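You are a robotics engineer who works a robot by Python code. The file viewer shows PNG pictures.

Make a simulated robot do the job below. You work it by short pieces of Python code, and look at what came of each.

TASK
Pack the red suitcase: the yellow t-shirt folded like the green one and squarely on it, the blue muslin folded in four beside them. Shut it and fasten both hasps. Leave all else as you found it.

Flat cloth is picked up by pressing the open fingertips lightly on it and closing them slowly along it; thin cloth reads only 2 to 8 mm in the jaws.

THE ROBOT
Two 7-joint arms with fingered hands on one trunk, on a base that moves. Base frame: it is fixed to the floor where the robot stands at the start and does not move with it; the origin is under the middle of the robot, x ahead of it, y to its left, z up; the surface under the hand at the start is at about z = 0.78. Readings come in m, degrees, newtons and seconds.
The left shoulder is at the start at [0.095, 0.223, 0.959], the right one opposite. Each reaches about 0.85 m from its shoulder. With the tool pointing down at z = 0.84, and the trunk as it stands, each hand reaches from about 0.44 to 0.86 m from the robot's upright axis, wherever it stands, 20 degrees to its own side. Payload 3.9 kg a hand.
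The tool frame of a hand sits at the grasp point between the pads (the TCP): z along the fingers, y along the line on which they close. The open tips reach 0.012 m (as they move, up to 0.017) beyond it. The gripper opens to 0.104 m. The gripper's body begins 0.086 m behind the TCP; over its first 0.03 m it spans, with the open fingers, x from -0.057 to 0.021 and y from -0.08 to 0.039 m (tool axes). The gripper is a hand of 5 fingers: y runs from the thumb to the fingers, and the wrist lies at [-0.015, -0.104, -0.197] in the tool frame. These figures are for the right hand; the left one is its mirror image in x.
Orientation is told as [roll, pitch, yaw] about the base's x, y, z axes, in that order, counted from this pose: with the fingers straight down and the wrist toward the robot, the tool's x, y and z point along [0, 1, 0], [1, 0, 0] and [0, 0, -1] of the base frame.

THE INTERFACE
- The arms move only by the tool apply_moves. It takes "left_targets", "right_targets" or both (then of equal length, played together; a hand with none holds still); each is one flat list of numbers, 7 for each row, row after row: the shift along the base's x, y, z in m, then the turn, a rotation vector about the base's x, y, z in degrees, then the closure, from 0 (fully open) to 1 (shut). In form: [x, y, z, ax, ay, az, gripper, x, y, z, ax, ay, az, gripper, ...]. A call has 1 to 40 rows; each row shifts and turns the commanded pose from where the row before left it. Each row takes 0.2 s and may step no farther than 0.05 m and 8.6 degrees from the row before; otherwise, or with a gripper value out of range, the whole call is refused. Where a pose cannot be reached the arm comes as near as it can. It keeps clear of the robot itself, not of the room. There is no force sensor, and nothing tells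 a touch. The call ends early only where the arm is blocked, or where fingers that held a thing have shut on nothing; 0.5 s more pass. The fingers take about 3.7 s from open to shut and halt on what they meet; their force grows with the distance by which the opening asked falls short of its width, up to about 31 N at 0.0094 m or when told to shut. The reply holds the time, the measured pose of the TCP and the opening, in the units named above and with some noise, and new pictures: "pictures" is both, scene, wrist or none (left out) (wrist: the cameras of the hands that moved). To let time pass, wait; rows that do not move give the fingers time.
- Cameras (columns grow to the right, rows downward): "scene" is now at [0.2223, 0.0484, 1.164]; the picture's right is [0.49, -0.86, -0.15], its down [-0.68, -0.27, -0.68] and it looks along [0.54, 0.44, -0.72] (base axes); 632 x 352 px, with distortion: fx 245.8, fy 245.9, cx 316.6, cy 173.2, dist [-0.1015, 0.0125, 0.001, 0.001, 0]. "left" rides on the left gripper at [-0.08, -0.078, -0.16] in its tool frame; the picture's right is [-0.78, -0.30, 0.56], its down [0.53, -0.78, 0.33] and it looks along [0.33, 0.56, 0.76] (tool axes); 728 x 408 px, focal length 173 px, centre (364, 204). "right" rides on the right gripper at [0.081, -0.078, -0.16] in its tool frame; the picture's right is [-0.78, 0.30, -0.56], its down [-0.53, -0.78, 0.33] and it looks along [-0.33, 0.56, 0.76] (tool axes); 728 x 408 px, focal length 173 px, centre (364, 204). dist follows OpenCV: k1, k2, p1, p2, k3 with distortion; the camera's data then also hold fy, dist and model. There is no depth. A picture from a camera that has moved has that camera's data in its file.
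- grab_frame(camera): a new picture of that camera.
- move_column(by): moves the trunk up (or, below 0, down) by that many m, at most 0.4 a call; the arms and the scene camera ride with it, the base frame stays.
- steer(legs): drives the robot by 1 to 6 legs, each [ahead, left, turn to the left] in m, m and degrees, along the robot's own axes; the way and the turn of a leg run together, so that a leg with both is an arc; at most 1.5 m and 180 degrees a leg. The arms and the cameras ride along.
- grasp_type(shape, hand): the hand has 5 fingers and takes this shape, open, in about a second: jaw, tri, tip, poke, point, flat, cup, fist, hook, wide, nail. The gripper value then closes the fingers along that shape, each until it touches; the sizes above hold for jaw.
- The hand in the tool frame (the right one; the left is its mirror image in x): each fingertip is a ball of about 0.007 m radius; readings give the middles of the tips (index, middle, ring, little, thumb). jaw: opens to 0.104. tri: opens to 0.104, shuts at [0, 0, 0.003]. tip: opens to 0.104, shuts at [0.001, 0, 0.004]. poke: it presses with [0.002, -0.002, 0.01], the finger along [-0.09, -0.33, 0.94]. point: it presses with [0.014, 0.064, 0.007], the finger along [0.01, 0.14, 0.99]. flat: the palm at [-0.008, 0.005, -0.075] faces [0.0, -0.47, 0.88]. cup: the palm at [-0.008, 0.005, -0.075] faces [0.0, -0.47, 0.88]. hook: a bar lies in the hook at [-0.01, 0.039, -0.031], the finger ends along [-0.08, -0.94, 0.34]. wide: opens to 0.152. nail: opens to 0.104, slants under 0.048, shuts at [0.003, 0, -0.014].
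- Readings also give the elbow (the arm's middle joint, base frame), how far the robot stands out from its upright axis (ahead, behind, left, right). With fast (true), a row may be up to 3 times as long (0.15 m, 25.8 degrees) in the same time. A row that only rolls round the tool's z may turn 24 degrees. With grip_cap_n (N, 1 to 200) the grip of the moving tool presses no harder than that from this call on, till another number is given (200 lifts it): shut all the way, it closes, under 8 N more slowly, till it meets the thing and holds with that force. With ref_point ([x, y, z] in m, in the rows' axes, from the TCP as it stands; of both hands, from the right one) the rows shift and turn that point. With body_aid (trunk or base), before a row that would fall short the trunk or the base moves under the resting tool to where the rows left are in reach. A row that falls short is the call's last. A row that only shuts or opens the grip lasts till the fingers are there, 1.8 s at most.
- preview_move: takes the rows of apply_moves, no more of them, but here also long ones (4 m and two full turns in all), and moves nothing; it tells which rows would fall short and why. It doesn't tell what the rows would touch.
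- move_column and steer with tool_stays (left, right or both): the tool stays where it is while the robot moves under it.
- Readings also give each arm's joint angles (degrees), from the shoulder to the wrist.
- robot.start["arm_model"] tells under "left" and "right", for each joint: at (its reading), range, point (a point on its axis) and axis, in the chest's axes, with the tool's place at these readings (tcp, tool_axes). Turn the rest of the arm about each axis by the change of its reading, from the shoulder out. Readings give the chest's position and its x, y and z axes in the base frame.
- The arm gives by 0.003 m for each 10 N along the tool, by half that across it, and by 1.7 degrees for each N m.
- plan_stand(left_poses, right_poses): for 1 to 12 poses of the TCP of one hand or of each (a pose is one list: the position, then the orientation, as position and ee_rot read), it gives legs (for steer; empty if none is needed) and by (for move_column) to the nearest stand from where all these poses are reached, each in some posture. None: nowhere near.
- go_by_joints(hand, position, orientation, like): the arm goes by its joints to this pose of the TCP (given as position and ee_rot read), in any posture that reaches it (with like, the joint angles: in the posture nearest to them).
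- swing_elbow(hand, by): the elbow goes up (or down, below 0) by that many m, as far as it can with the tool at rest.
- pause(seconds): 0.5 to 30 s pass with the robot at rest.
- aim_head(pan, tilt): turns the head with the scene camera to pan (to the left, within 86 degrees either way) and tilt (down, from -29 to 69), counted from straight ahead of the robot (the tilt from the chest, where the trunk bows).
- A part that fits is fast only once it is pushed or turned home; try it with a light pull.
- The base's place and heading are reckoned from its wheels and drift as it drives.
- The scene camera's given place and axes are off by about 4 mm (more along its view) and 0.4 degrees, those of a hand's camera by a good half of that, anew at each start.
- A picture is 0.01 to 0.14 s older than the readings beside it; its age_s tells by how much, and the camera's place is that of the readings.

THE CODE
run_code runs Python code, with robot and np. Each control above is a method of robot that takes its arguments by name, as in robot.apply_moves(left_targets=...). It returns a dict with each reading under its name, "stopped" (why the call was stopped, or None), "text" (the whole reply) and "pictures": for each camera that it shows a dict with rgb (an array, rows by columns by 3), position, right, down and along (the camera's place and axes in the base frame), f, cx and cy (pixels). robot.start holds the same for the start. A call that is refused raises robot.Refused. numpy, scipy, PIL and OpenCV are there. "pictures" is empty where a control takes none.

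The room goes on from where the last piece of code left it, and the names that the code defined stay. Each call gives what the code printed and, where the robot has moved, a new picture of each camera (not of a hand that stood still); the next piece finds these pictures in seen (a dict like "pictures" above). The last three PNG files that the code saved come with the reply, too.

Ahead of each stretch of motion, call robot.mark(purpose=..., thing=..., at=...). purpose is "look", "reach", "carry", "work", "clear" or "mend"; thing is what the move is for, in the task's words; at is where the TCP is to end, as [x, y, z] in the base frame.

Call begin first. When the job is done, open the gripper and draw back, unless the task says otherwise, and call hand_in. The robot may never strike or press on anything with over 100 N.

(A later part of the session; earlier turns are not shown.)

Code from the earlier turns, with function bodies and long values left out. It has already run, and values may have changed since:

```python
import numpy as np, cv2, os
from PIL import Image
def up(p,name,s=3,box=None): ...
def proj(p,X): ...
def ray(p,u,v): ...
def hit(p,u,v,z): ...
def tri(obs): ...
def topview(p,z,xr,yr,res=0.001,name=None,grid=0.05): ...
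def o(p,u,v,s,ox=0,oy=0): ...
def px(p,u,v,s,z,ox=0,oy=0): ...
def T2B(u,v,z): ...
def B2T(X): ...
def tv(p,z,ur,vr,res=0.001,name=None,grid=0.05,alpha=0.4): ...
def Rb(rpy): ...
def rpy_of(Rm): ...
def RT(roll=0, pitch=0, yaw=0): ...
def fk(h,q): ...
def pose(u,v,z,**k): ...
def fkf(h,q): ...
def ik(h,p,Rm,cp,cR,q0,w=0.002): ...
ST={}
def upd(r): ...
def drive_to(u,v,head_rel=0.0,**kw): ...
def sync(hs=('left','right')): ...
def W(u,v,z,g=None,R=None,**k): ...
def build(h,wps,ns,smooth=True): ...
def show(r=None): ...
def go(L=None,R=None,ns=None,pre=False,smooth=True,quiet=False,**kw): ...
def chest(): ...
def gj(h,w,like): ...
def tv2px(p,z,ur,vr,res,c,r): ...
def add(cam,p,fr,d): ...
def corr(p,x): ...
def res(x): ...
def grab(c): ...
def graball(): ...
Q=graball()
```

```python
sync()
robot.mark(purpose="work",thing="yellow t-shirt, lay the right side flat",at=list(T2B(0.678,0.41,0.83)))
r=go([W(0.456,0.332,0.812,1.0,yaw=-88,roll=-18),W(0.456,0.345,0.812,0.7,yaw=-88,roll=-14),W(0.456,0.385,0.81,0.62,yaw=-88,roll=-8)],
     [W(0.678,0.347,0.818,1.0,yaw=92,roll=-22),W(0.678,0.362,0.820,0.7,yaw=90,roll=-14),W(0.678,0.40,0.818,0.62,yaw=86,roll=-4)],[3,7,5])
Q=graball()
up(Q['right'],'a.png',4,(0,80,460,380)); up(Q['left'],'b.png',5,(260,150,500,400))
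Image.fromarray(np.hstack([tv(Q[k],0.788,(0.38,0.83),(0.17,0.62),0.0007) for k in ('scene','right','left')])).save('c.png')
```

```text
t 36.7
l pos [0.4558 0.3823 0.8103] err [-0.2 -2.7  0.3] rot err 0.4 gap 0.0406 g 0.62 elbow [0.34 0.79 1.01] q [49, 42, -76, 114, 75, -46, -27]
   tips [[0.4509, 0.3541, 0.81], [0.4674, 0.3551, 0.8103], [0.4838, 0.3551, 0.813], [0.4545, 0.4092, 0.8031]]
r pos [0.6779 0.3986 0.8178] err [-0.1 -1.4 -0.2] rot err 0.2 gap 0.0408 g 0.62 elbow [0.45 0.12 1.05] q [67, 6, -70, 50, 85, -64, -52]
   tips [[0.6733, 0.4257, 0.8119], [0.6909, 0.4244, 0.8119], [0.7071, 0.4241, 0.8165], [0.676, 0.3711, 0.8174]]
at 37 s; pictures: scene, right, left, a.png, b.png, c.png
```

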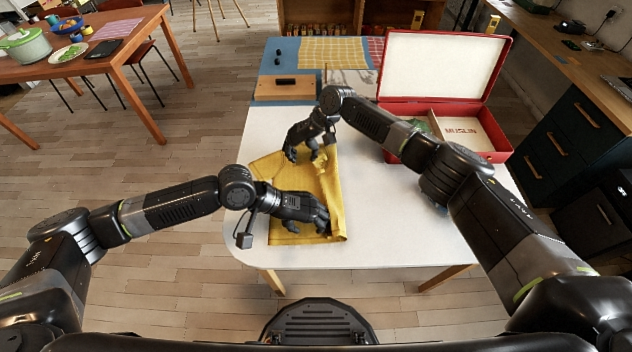

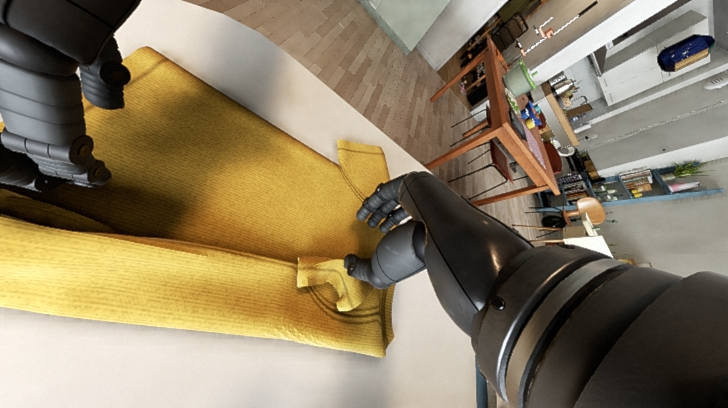

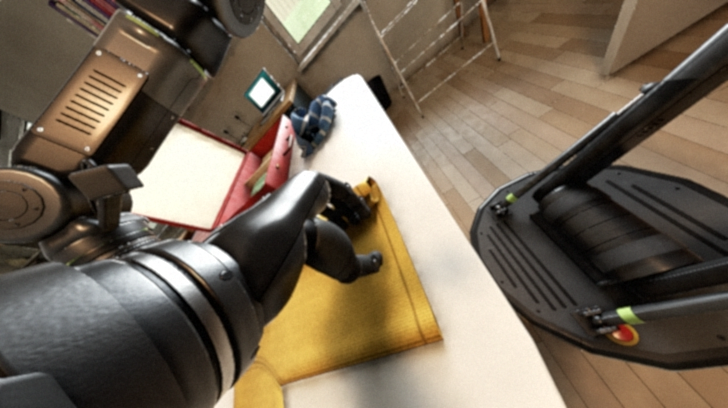

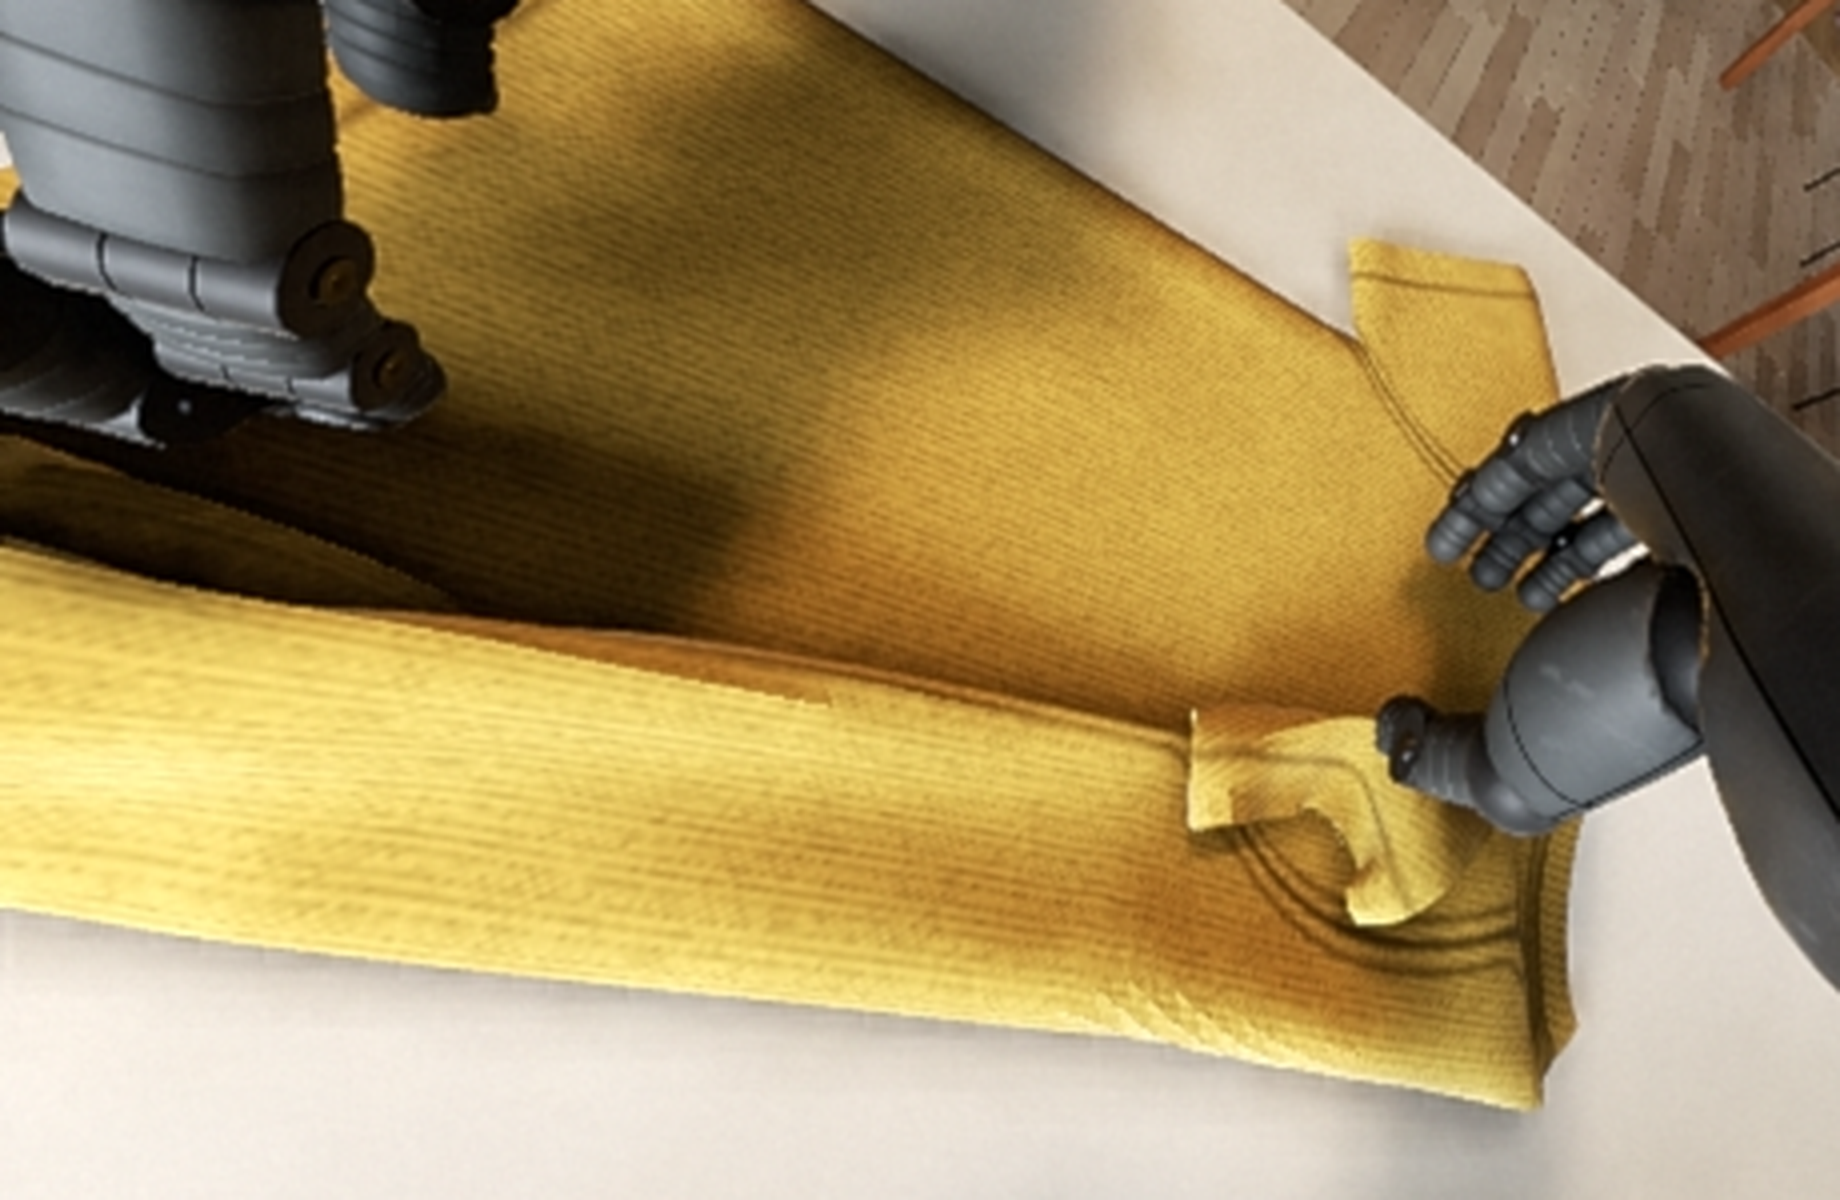

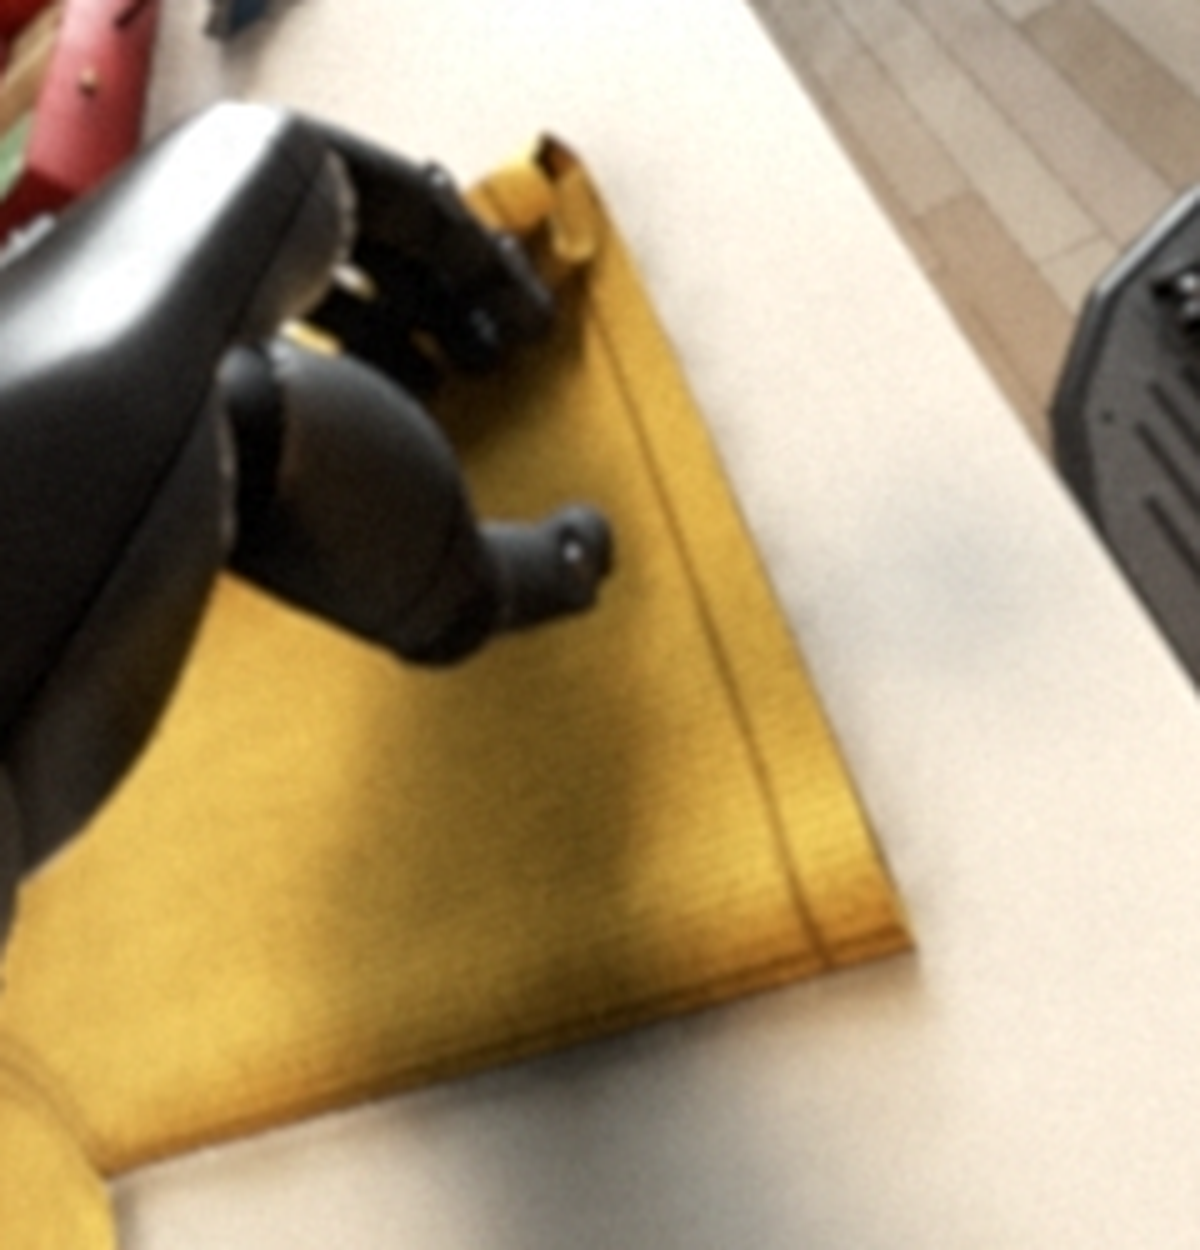

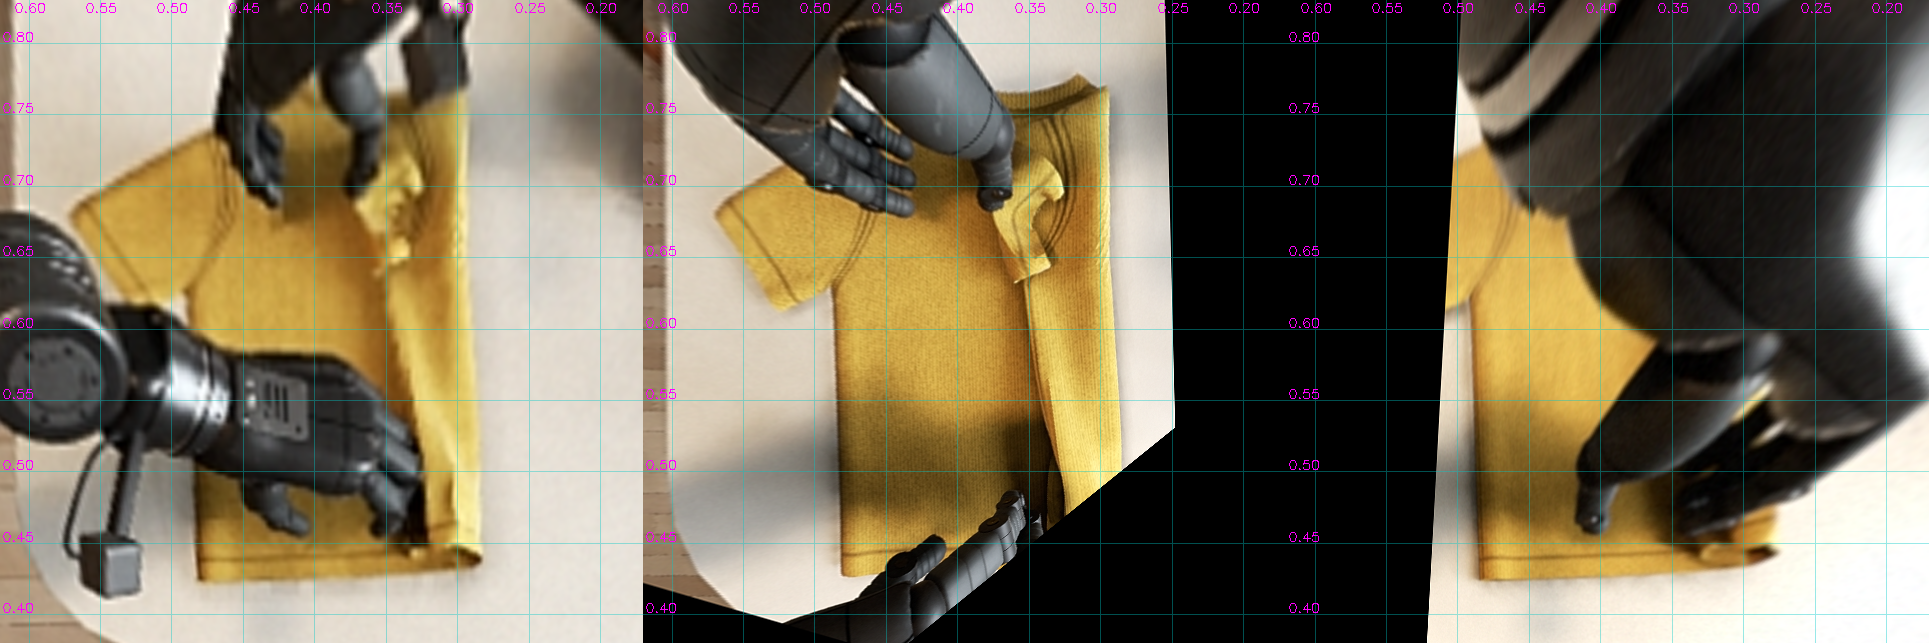

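```python
robot.mark(purpose="reach",thing="yellow t-shirt, left sleeve and hem corner",at=list(T2B(0.656,0.534,0.793)))
Lw=[W(0.465,0.42,0.86,0.62,yaw=-85),W(0.56,0.535,0.88,0.7,yaw=-76),W(0.654,0.535,0.83,0.75,yaw=-66)]
Rw=[W(0.67,0.39,0.87,0.62,yaw=86),W(0.55,0.37,0.885,0.72,yaw=86),W(0.447,0.472,0.83,0.79,yaw=88)]
r=go(Lw,Rw,[4,6,7],pre=True)
if 'fall short' not in r['text'] or 'no row' in r['text']:
    r=go(Lw,Rw,[4,6,7])
    Q=graball()
    up(Q['right'],'a.png',4,(200,80,560,408)); up(Q['left'],'b.png',4,(260,0,728,400))
    Image.fromarray(np.hstack([tv(Q[k],0.784,(0.38,0.83),(0.17,0.62),0.0007) for k in ('scene','right','left')])).save('c.png')
```

```text
left rows 17 max step 0.032 m 2.1 deg
right rows 17 max step 0.029 m 1.0 deg
every row is in reach
left fingertips at the last pose, as now bent (base frame): [[0.477, 0.681, 0.826], [0.49, 0.692, 0.826], [0.502, 0.702, 0.829], [0.515, 0.712, 0.842], [0.445, 0.726, 0.827]]
right fingertips at the last pose, as now bent (base frame): [[0.272, 0.607, 0.826], [0.288, 0.612, 0.826], [0.303, 0.617, 0.83], [0.318, 0.622, 0.842], [0.292, 0.557, 0.827]]
t 40.9
l pos [0.654  0.5325 0.8296] err [-0.  -2.5 -0.4] rot err 0.3 gap 0.0281 g 0.75 elbow [0.37 0.79 1.06] q [60, 43, -67, 82, 89, -56, -39]
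   tips [[0.6566, 0.5118, 0.8254], [0.6725, 0.5171, 0.8255], [0.687, 0.5246, 0.8297], [0.6456, 0.5519, 0.8264]]
r pos [0.4464 0.47   0.8298] err [-0.6 -2.  -0.2] rot err 0.4 gap 0.0215 g 0.79 elbow [0.41 0.07 1.  ] q [56, 15, -80, 105, 59, -61, -4]
   tips [[0.441, 0.4888, 0.8256], [0.458, 0.4877, 0.8255], [0.4745, 0.4883, 0.8293], [0.4454, 0.4509, 0.8268]]
at 41 s; pictures: scene, right, left, a.png, b.png, c.png
```

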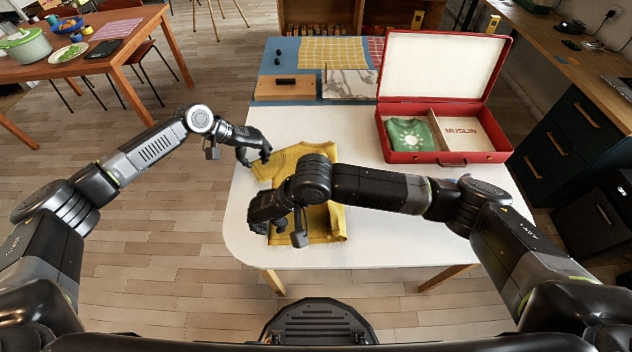

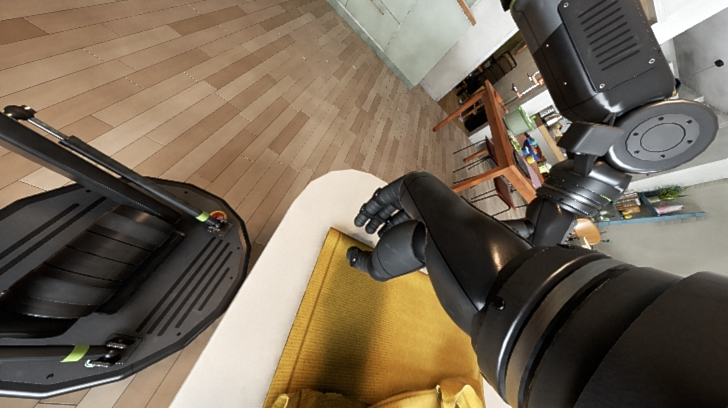

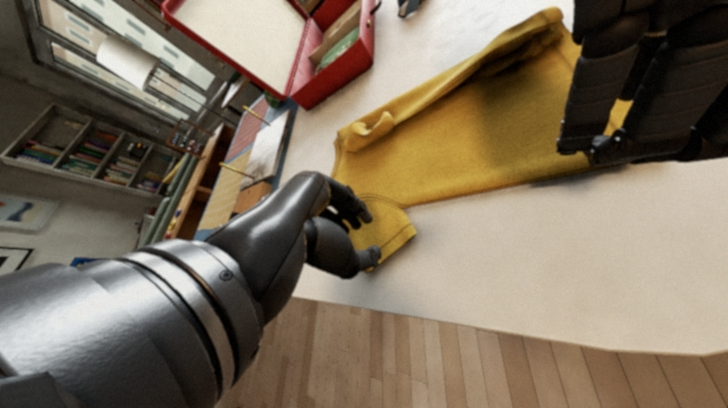

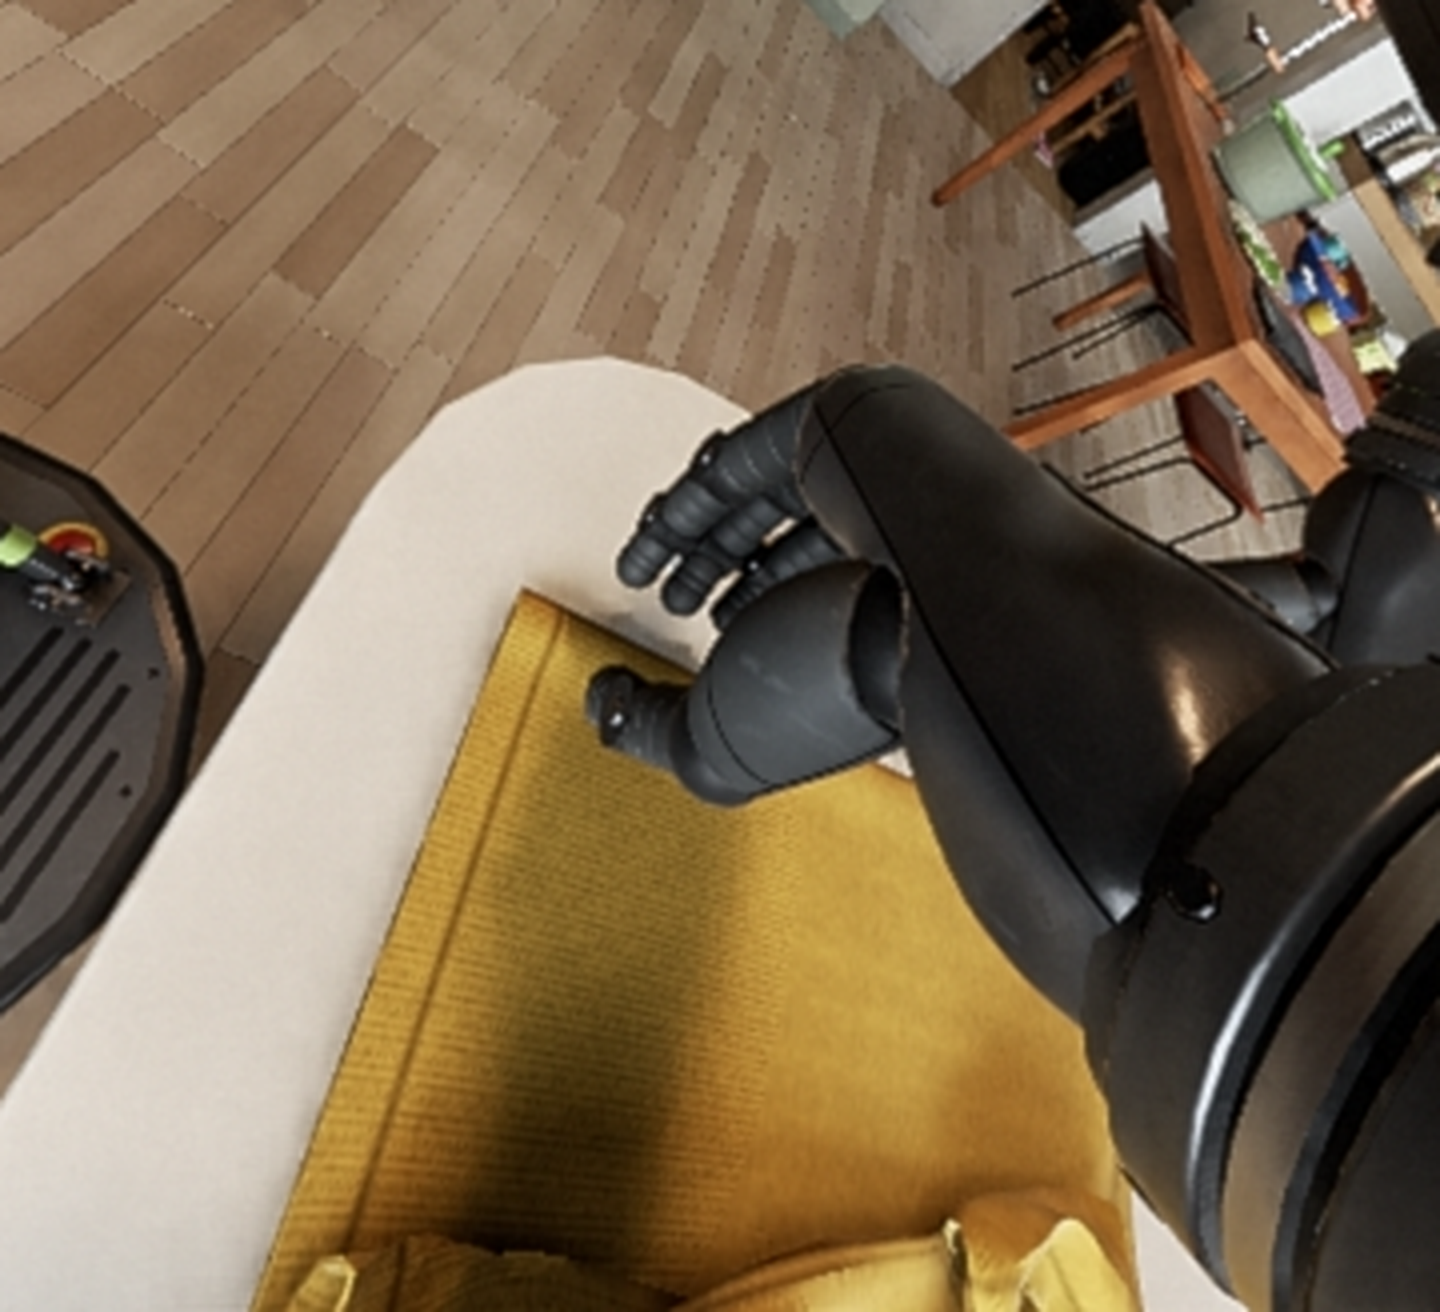

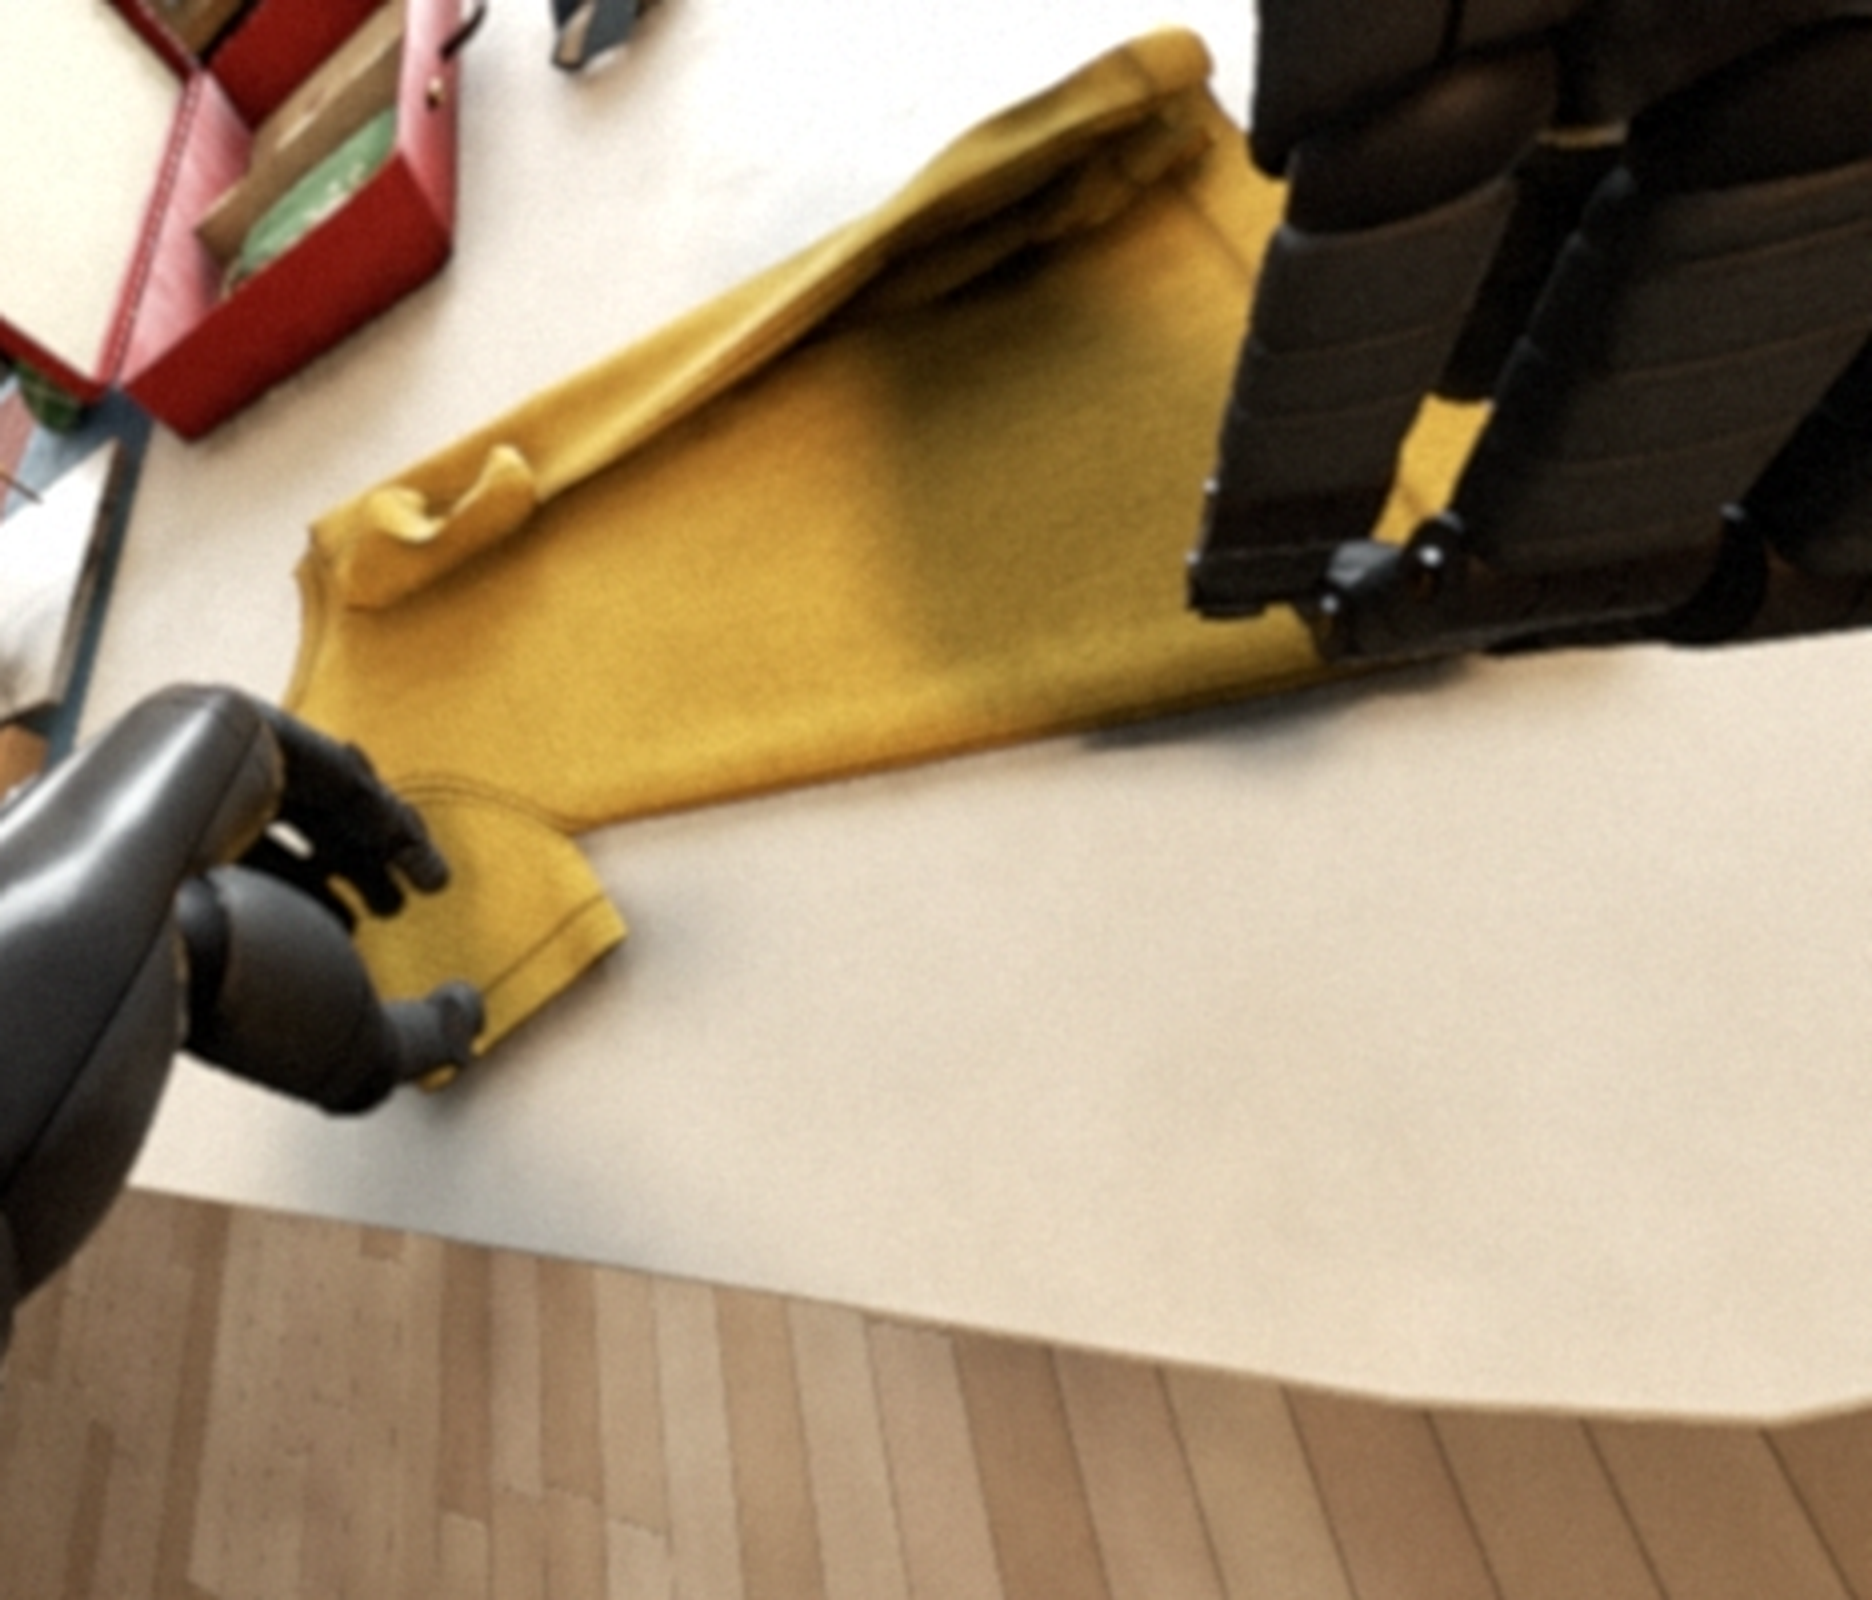

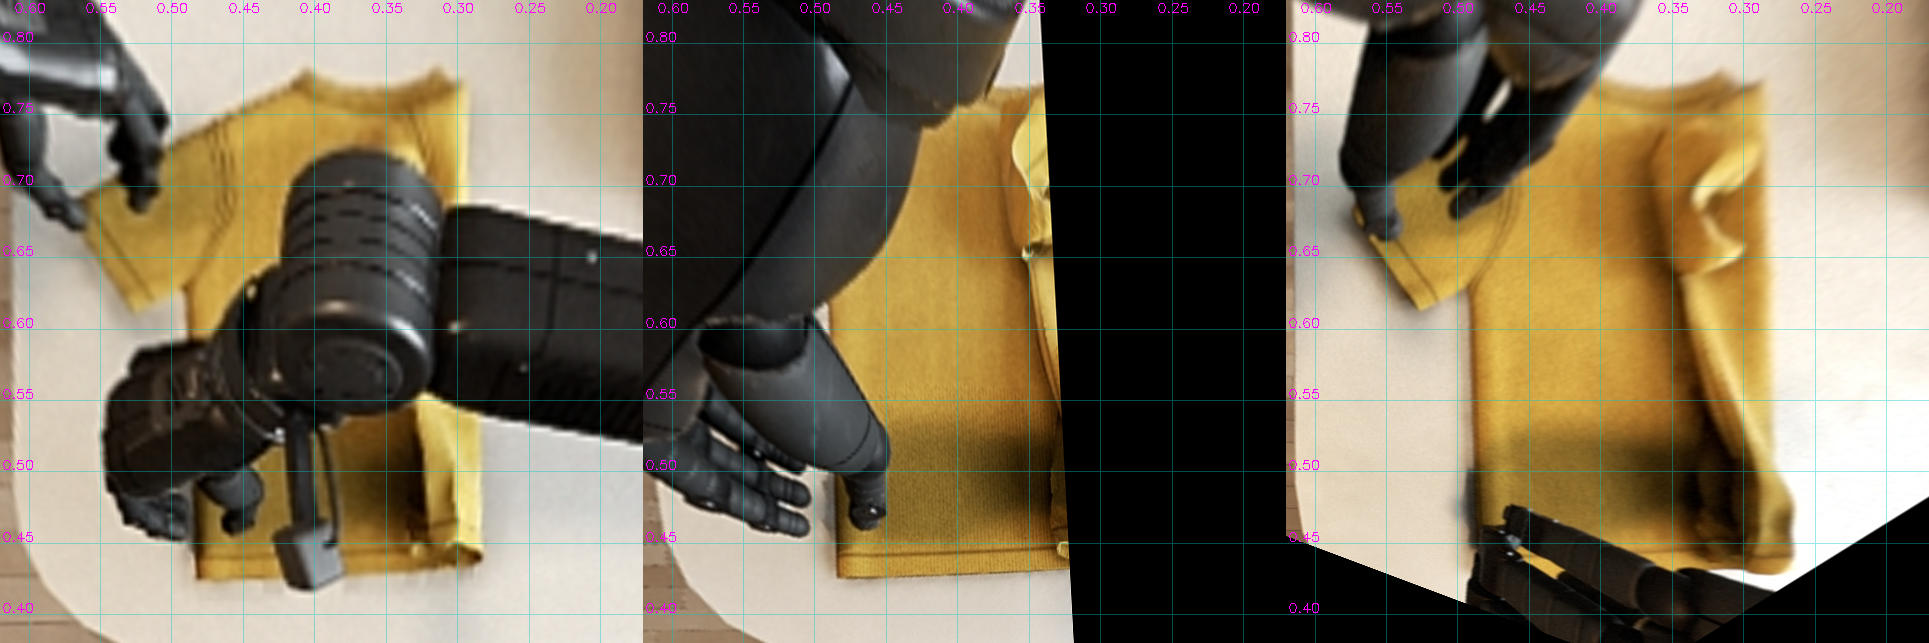

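```python
r=go([W(0.655,0.5325,0.80),W(0.655,0.5325,0.7918),W(0.655,0.5325,0.7915)],[W(0.446,0.4745,0.80),W(0.446,0.4745,0.7915),W(0.446,0.4745,0.791)],[3,2,1],grip_cap_n=8)
r=go([W(0.660,0.522,0.7915,1.0),W(0.660,0.522,0.792,1.0)],[W(0.446,0.466,0.7912,1.0),W(0.446,0.466,0.792,1.0)],[8,2],grip_cap_n=8)
print(ST['left_fingertips'],ST['right_fingertips'])
Q=graball()
up(Q['right'],'a.png',6,(260,150,460,350)); up(Q['left'],'b.png',4,(260,0,728,320))
```

```text
t 42.6
l pos [0.6553 0.5288 0.7931] err [ 0.3 -3.7  1.6] rot err 0.4 gap 0.0231 g 0.75 elbow [0.37 0.78 1.04] q [57, 41, -69, 77, 90, -52, -42]
   tips [[0.6573, 0.511, 0.7906], [0.6726, 0.5168, 0.7899], [0.686, 0.5253, 0.7929], [0.6491, 0.54, 0.7919]]
r pos [0.446  0.4728 0.7932] err [ 0.  -1.7  2.2] rot err 0.4 gap 0.0217 g 0.79 elbow [0.4  0.07 0.98] q [53, 15, -82, 101, 57, -57, -7]
   tips [[0.4407, 0.4916, 0.789], [0.4576, 0.4904, 0.7889], [0.4741, 0.4911, 0.7927], [0.445, 0.4537, 0.7902]]
t 45.2
l pos [0.6602 0.5197 0.7924] err [ 0.2 -2.3  0.4] rot err 0.3 gap 0.0108 g 1.00 elbow [0.37 0.77 1.04] q [58, 39, -69, 76, 89, -52, -42]
   tips [[0.6587, 0.5077, 0.7898], [0.6749, 0.5138, 0.7911], [0.6887, 0.5241, 0.7922], [0.6579, 0.5245, 0.7913]]
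r pos [0.4458 0.4647 0.792 ] err [-0.2 -1.3  0. ] rot err 0.3 gap 0.0059 g 1.00 elbow [0.39 0.06 0.98] q [52, 16, -82, 102, 57, -57, -8]
   tips [[0.4388, 0.4749, 0.7883], [0.457, 0.4735, 0.7896], [0.4732, 0.4693, 0.7906], [0.4454, 0.4607, 0.7909]]
[[-0.0062, 0.0104, 0.0026], [0.011, 0.0113, 0.0013], [0.0278, 0.0074, 0.0002], [0.0428, 0.01, -0.0119], [-0.0002, -0.0053, 0.0011]] [[0.0074, 0.01, 0.0037], [-0.0109, 0.0093, 0.0024], [-0.0272, 0.0057, 0.0014], [-0.0412, 0.0078, -0.0118], [0.0002, -0.004, 0.0011]]
at 45 s; pictures: scene, right, left, a.png, b.png
```

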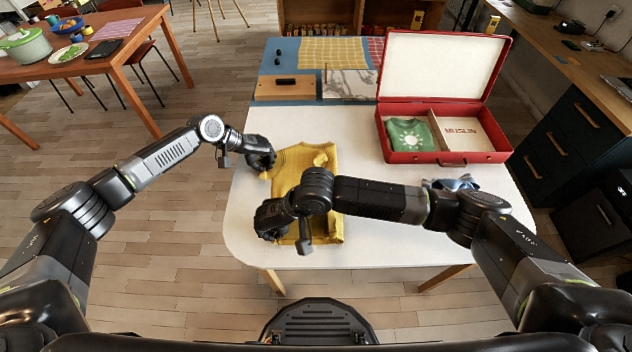

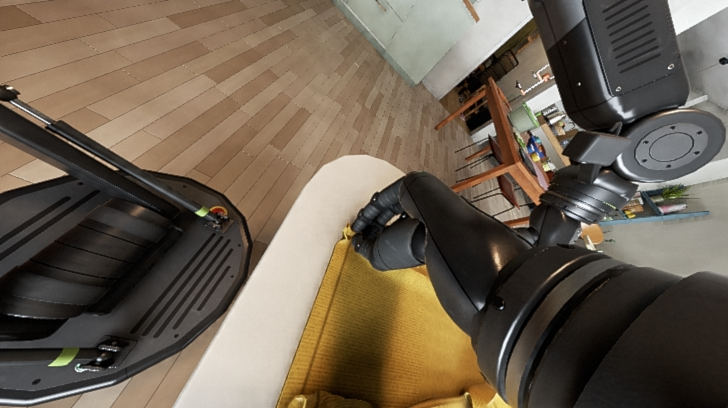

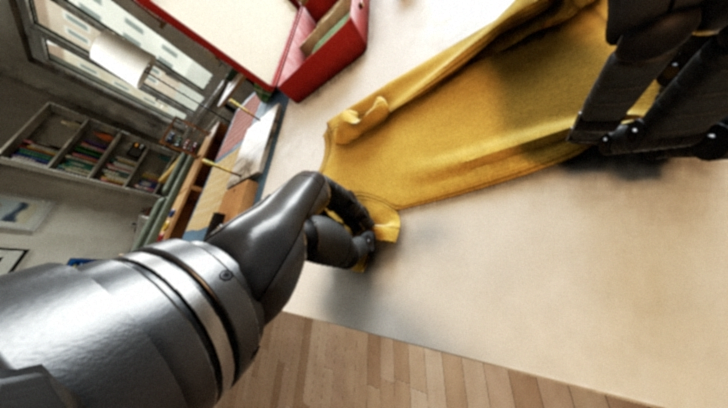

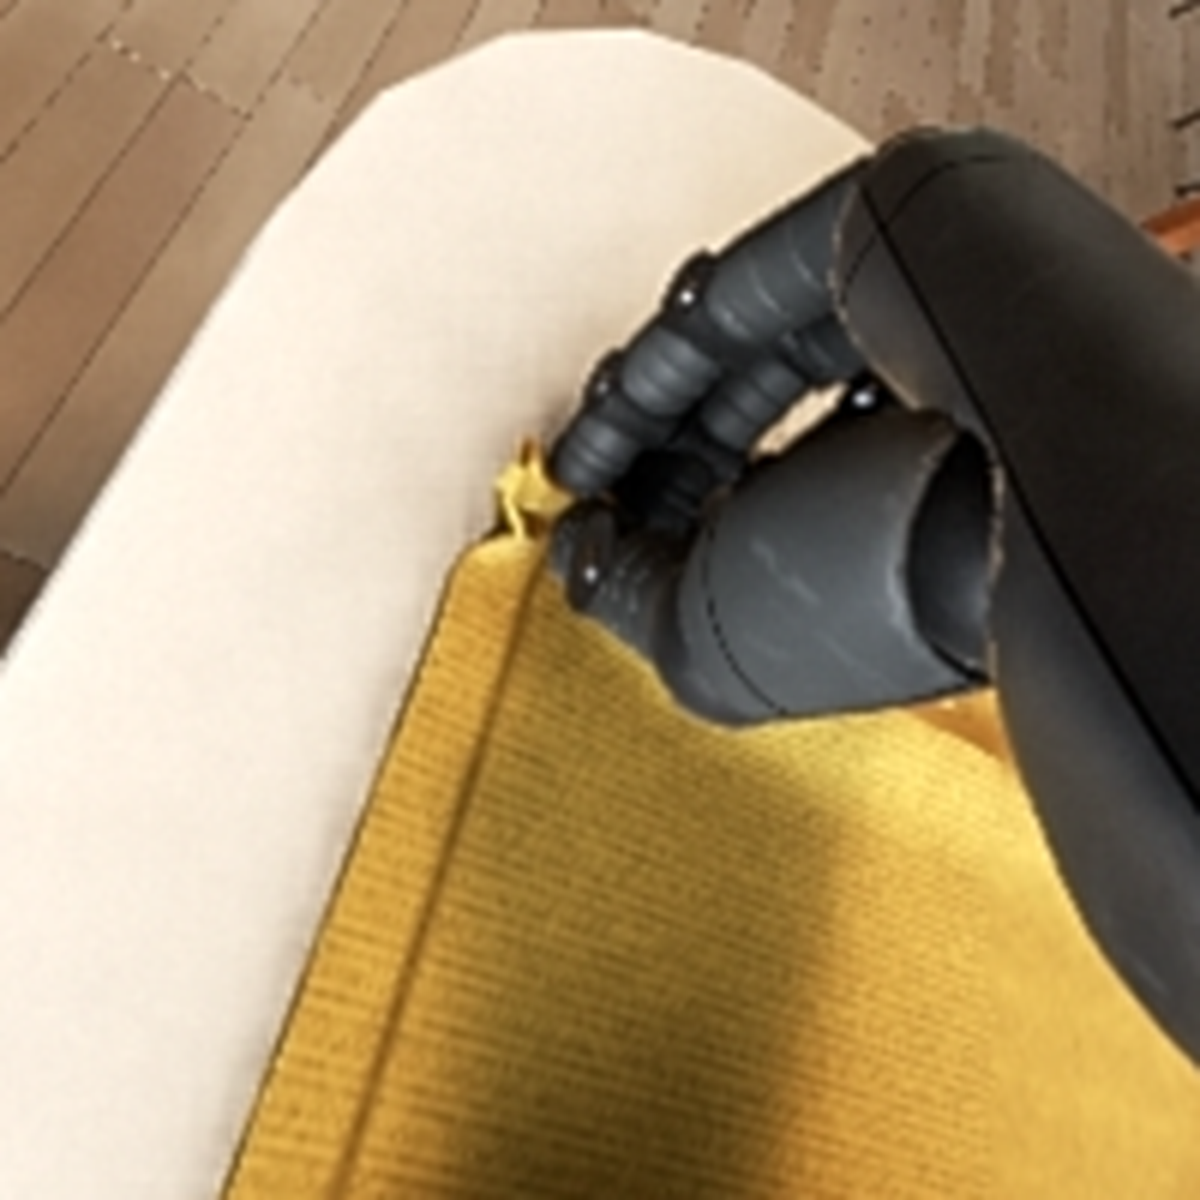

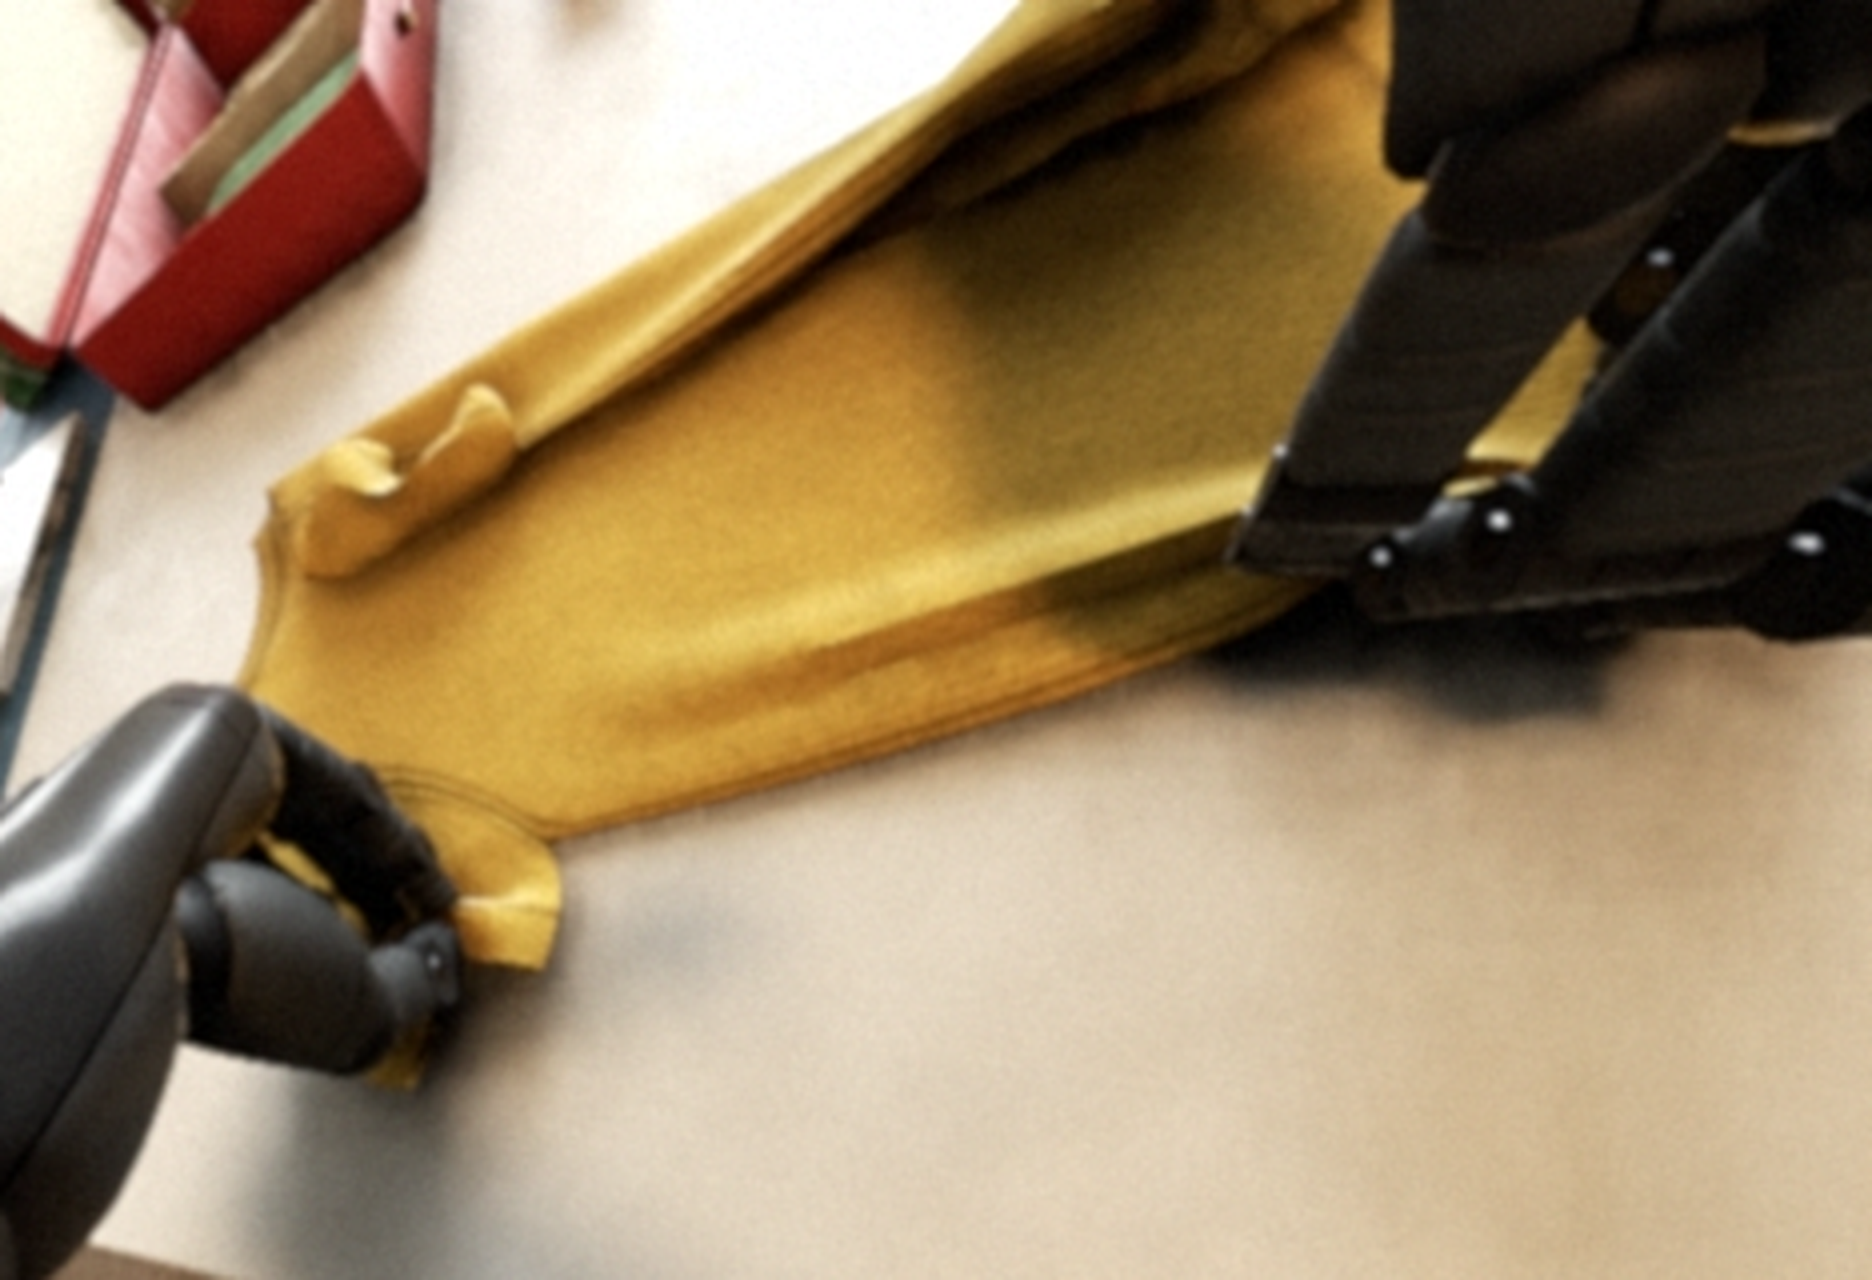

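```python
robot.mark(purpose="work",thing="yellow t-shirt, fold left side in",at=list(T2B(0.662,0.365,0.828)))
r=go([W(0.661,0.495,0.828,yaw=-70,roll=3),W(0.662,0.435,0.856,yaw=-80,roll=12),W(0.662,0.368,0.83,yaw=-90,roll=22)],
     [W(0.446,0.458,0.808,yaw=88,roll=3),W(0.446,0.43,0.817,yaw=88,roll=11),W(0.446,0.40,0.809,yaw=88,roll=20)],[4,5,6])
if r['stopped']: sync()
Q=graball()
up(Q['right'],'a.png',6,(260,150,460,350)); up(Q['left'],'b.png',4,(260,0,728,380))
Image.fromarray(np.hstack([tv(Q[k],0.788,(0.38,0.83),(0.17,0.62),0.0007) for k in ('scene','right','left')])).save('c.png')
```

```text
t 49.4
l pos [0.6617 0.3652 0.8297] err [-0.3 -2.8 -0.3] rot err 0.1 gap 0.0097 g 1.00 elbow [0.46 0.6  1.08] q [74, 7, -80, 56, 81, -74, -44]
   tips [[0.6556, 0.3565, 0.8234], [0.6728, 0.3552, 0.8243], [0.6895, 0.3584, 0.8268], [0.6607, 0.3694, 0.83]]
r pos [0.4462 0.3986 0.8077] err [ 0.2 -1.4 -1.3] rot err 0.1 gap 0.0017 g 1.00 elbow [ 0.34 -0.04  0.99] q [45, 37, -77, 110, 78, -35, -34]
   tips [[0.4407, 0.408, 0.8059], [0.4576, 0.4058, 0.8071], [0.4737, 0.4007, 0.8069], [0.4467, 0.3952, 0.8051]]
at 49 s; pictures: scene, right, left, a.png, b.png, c.png
```

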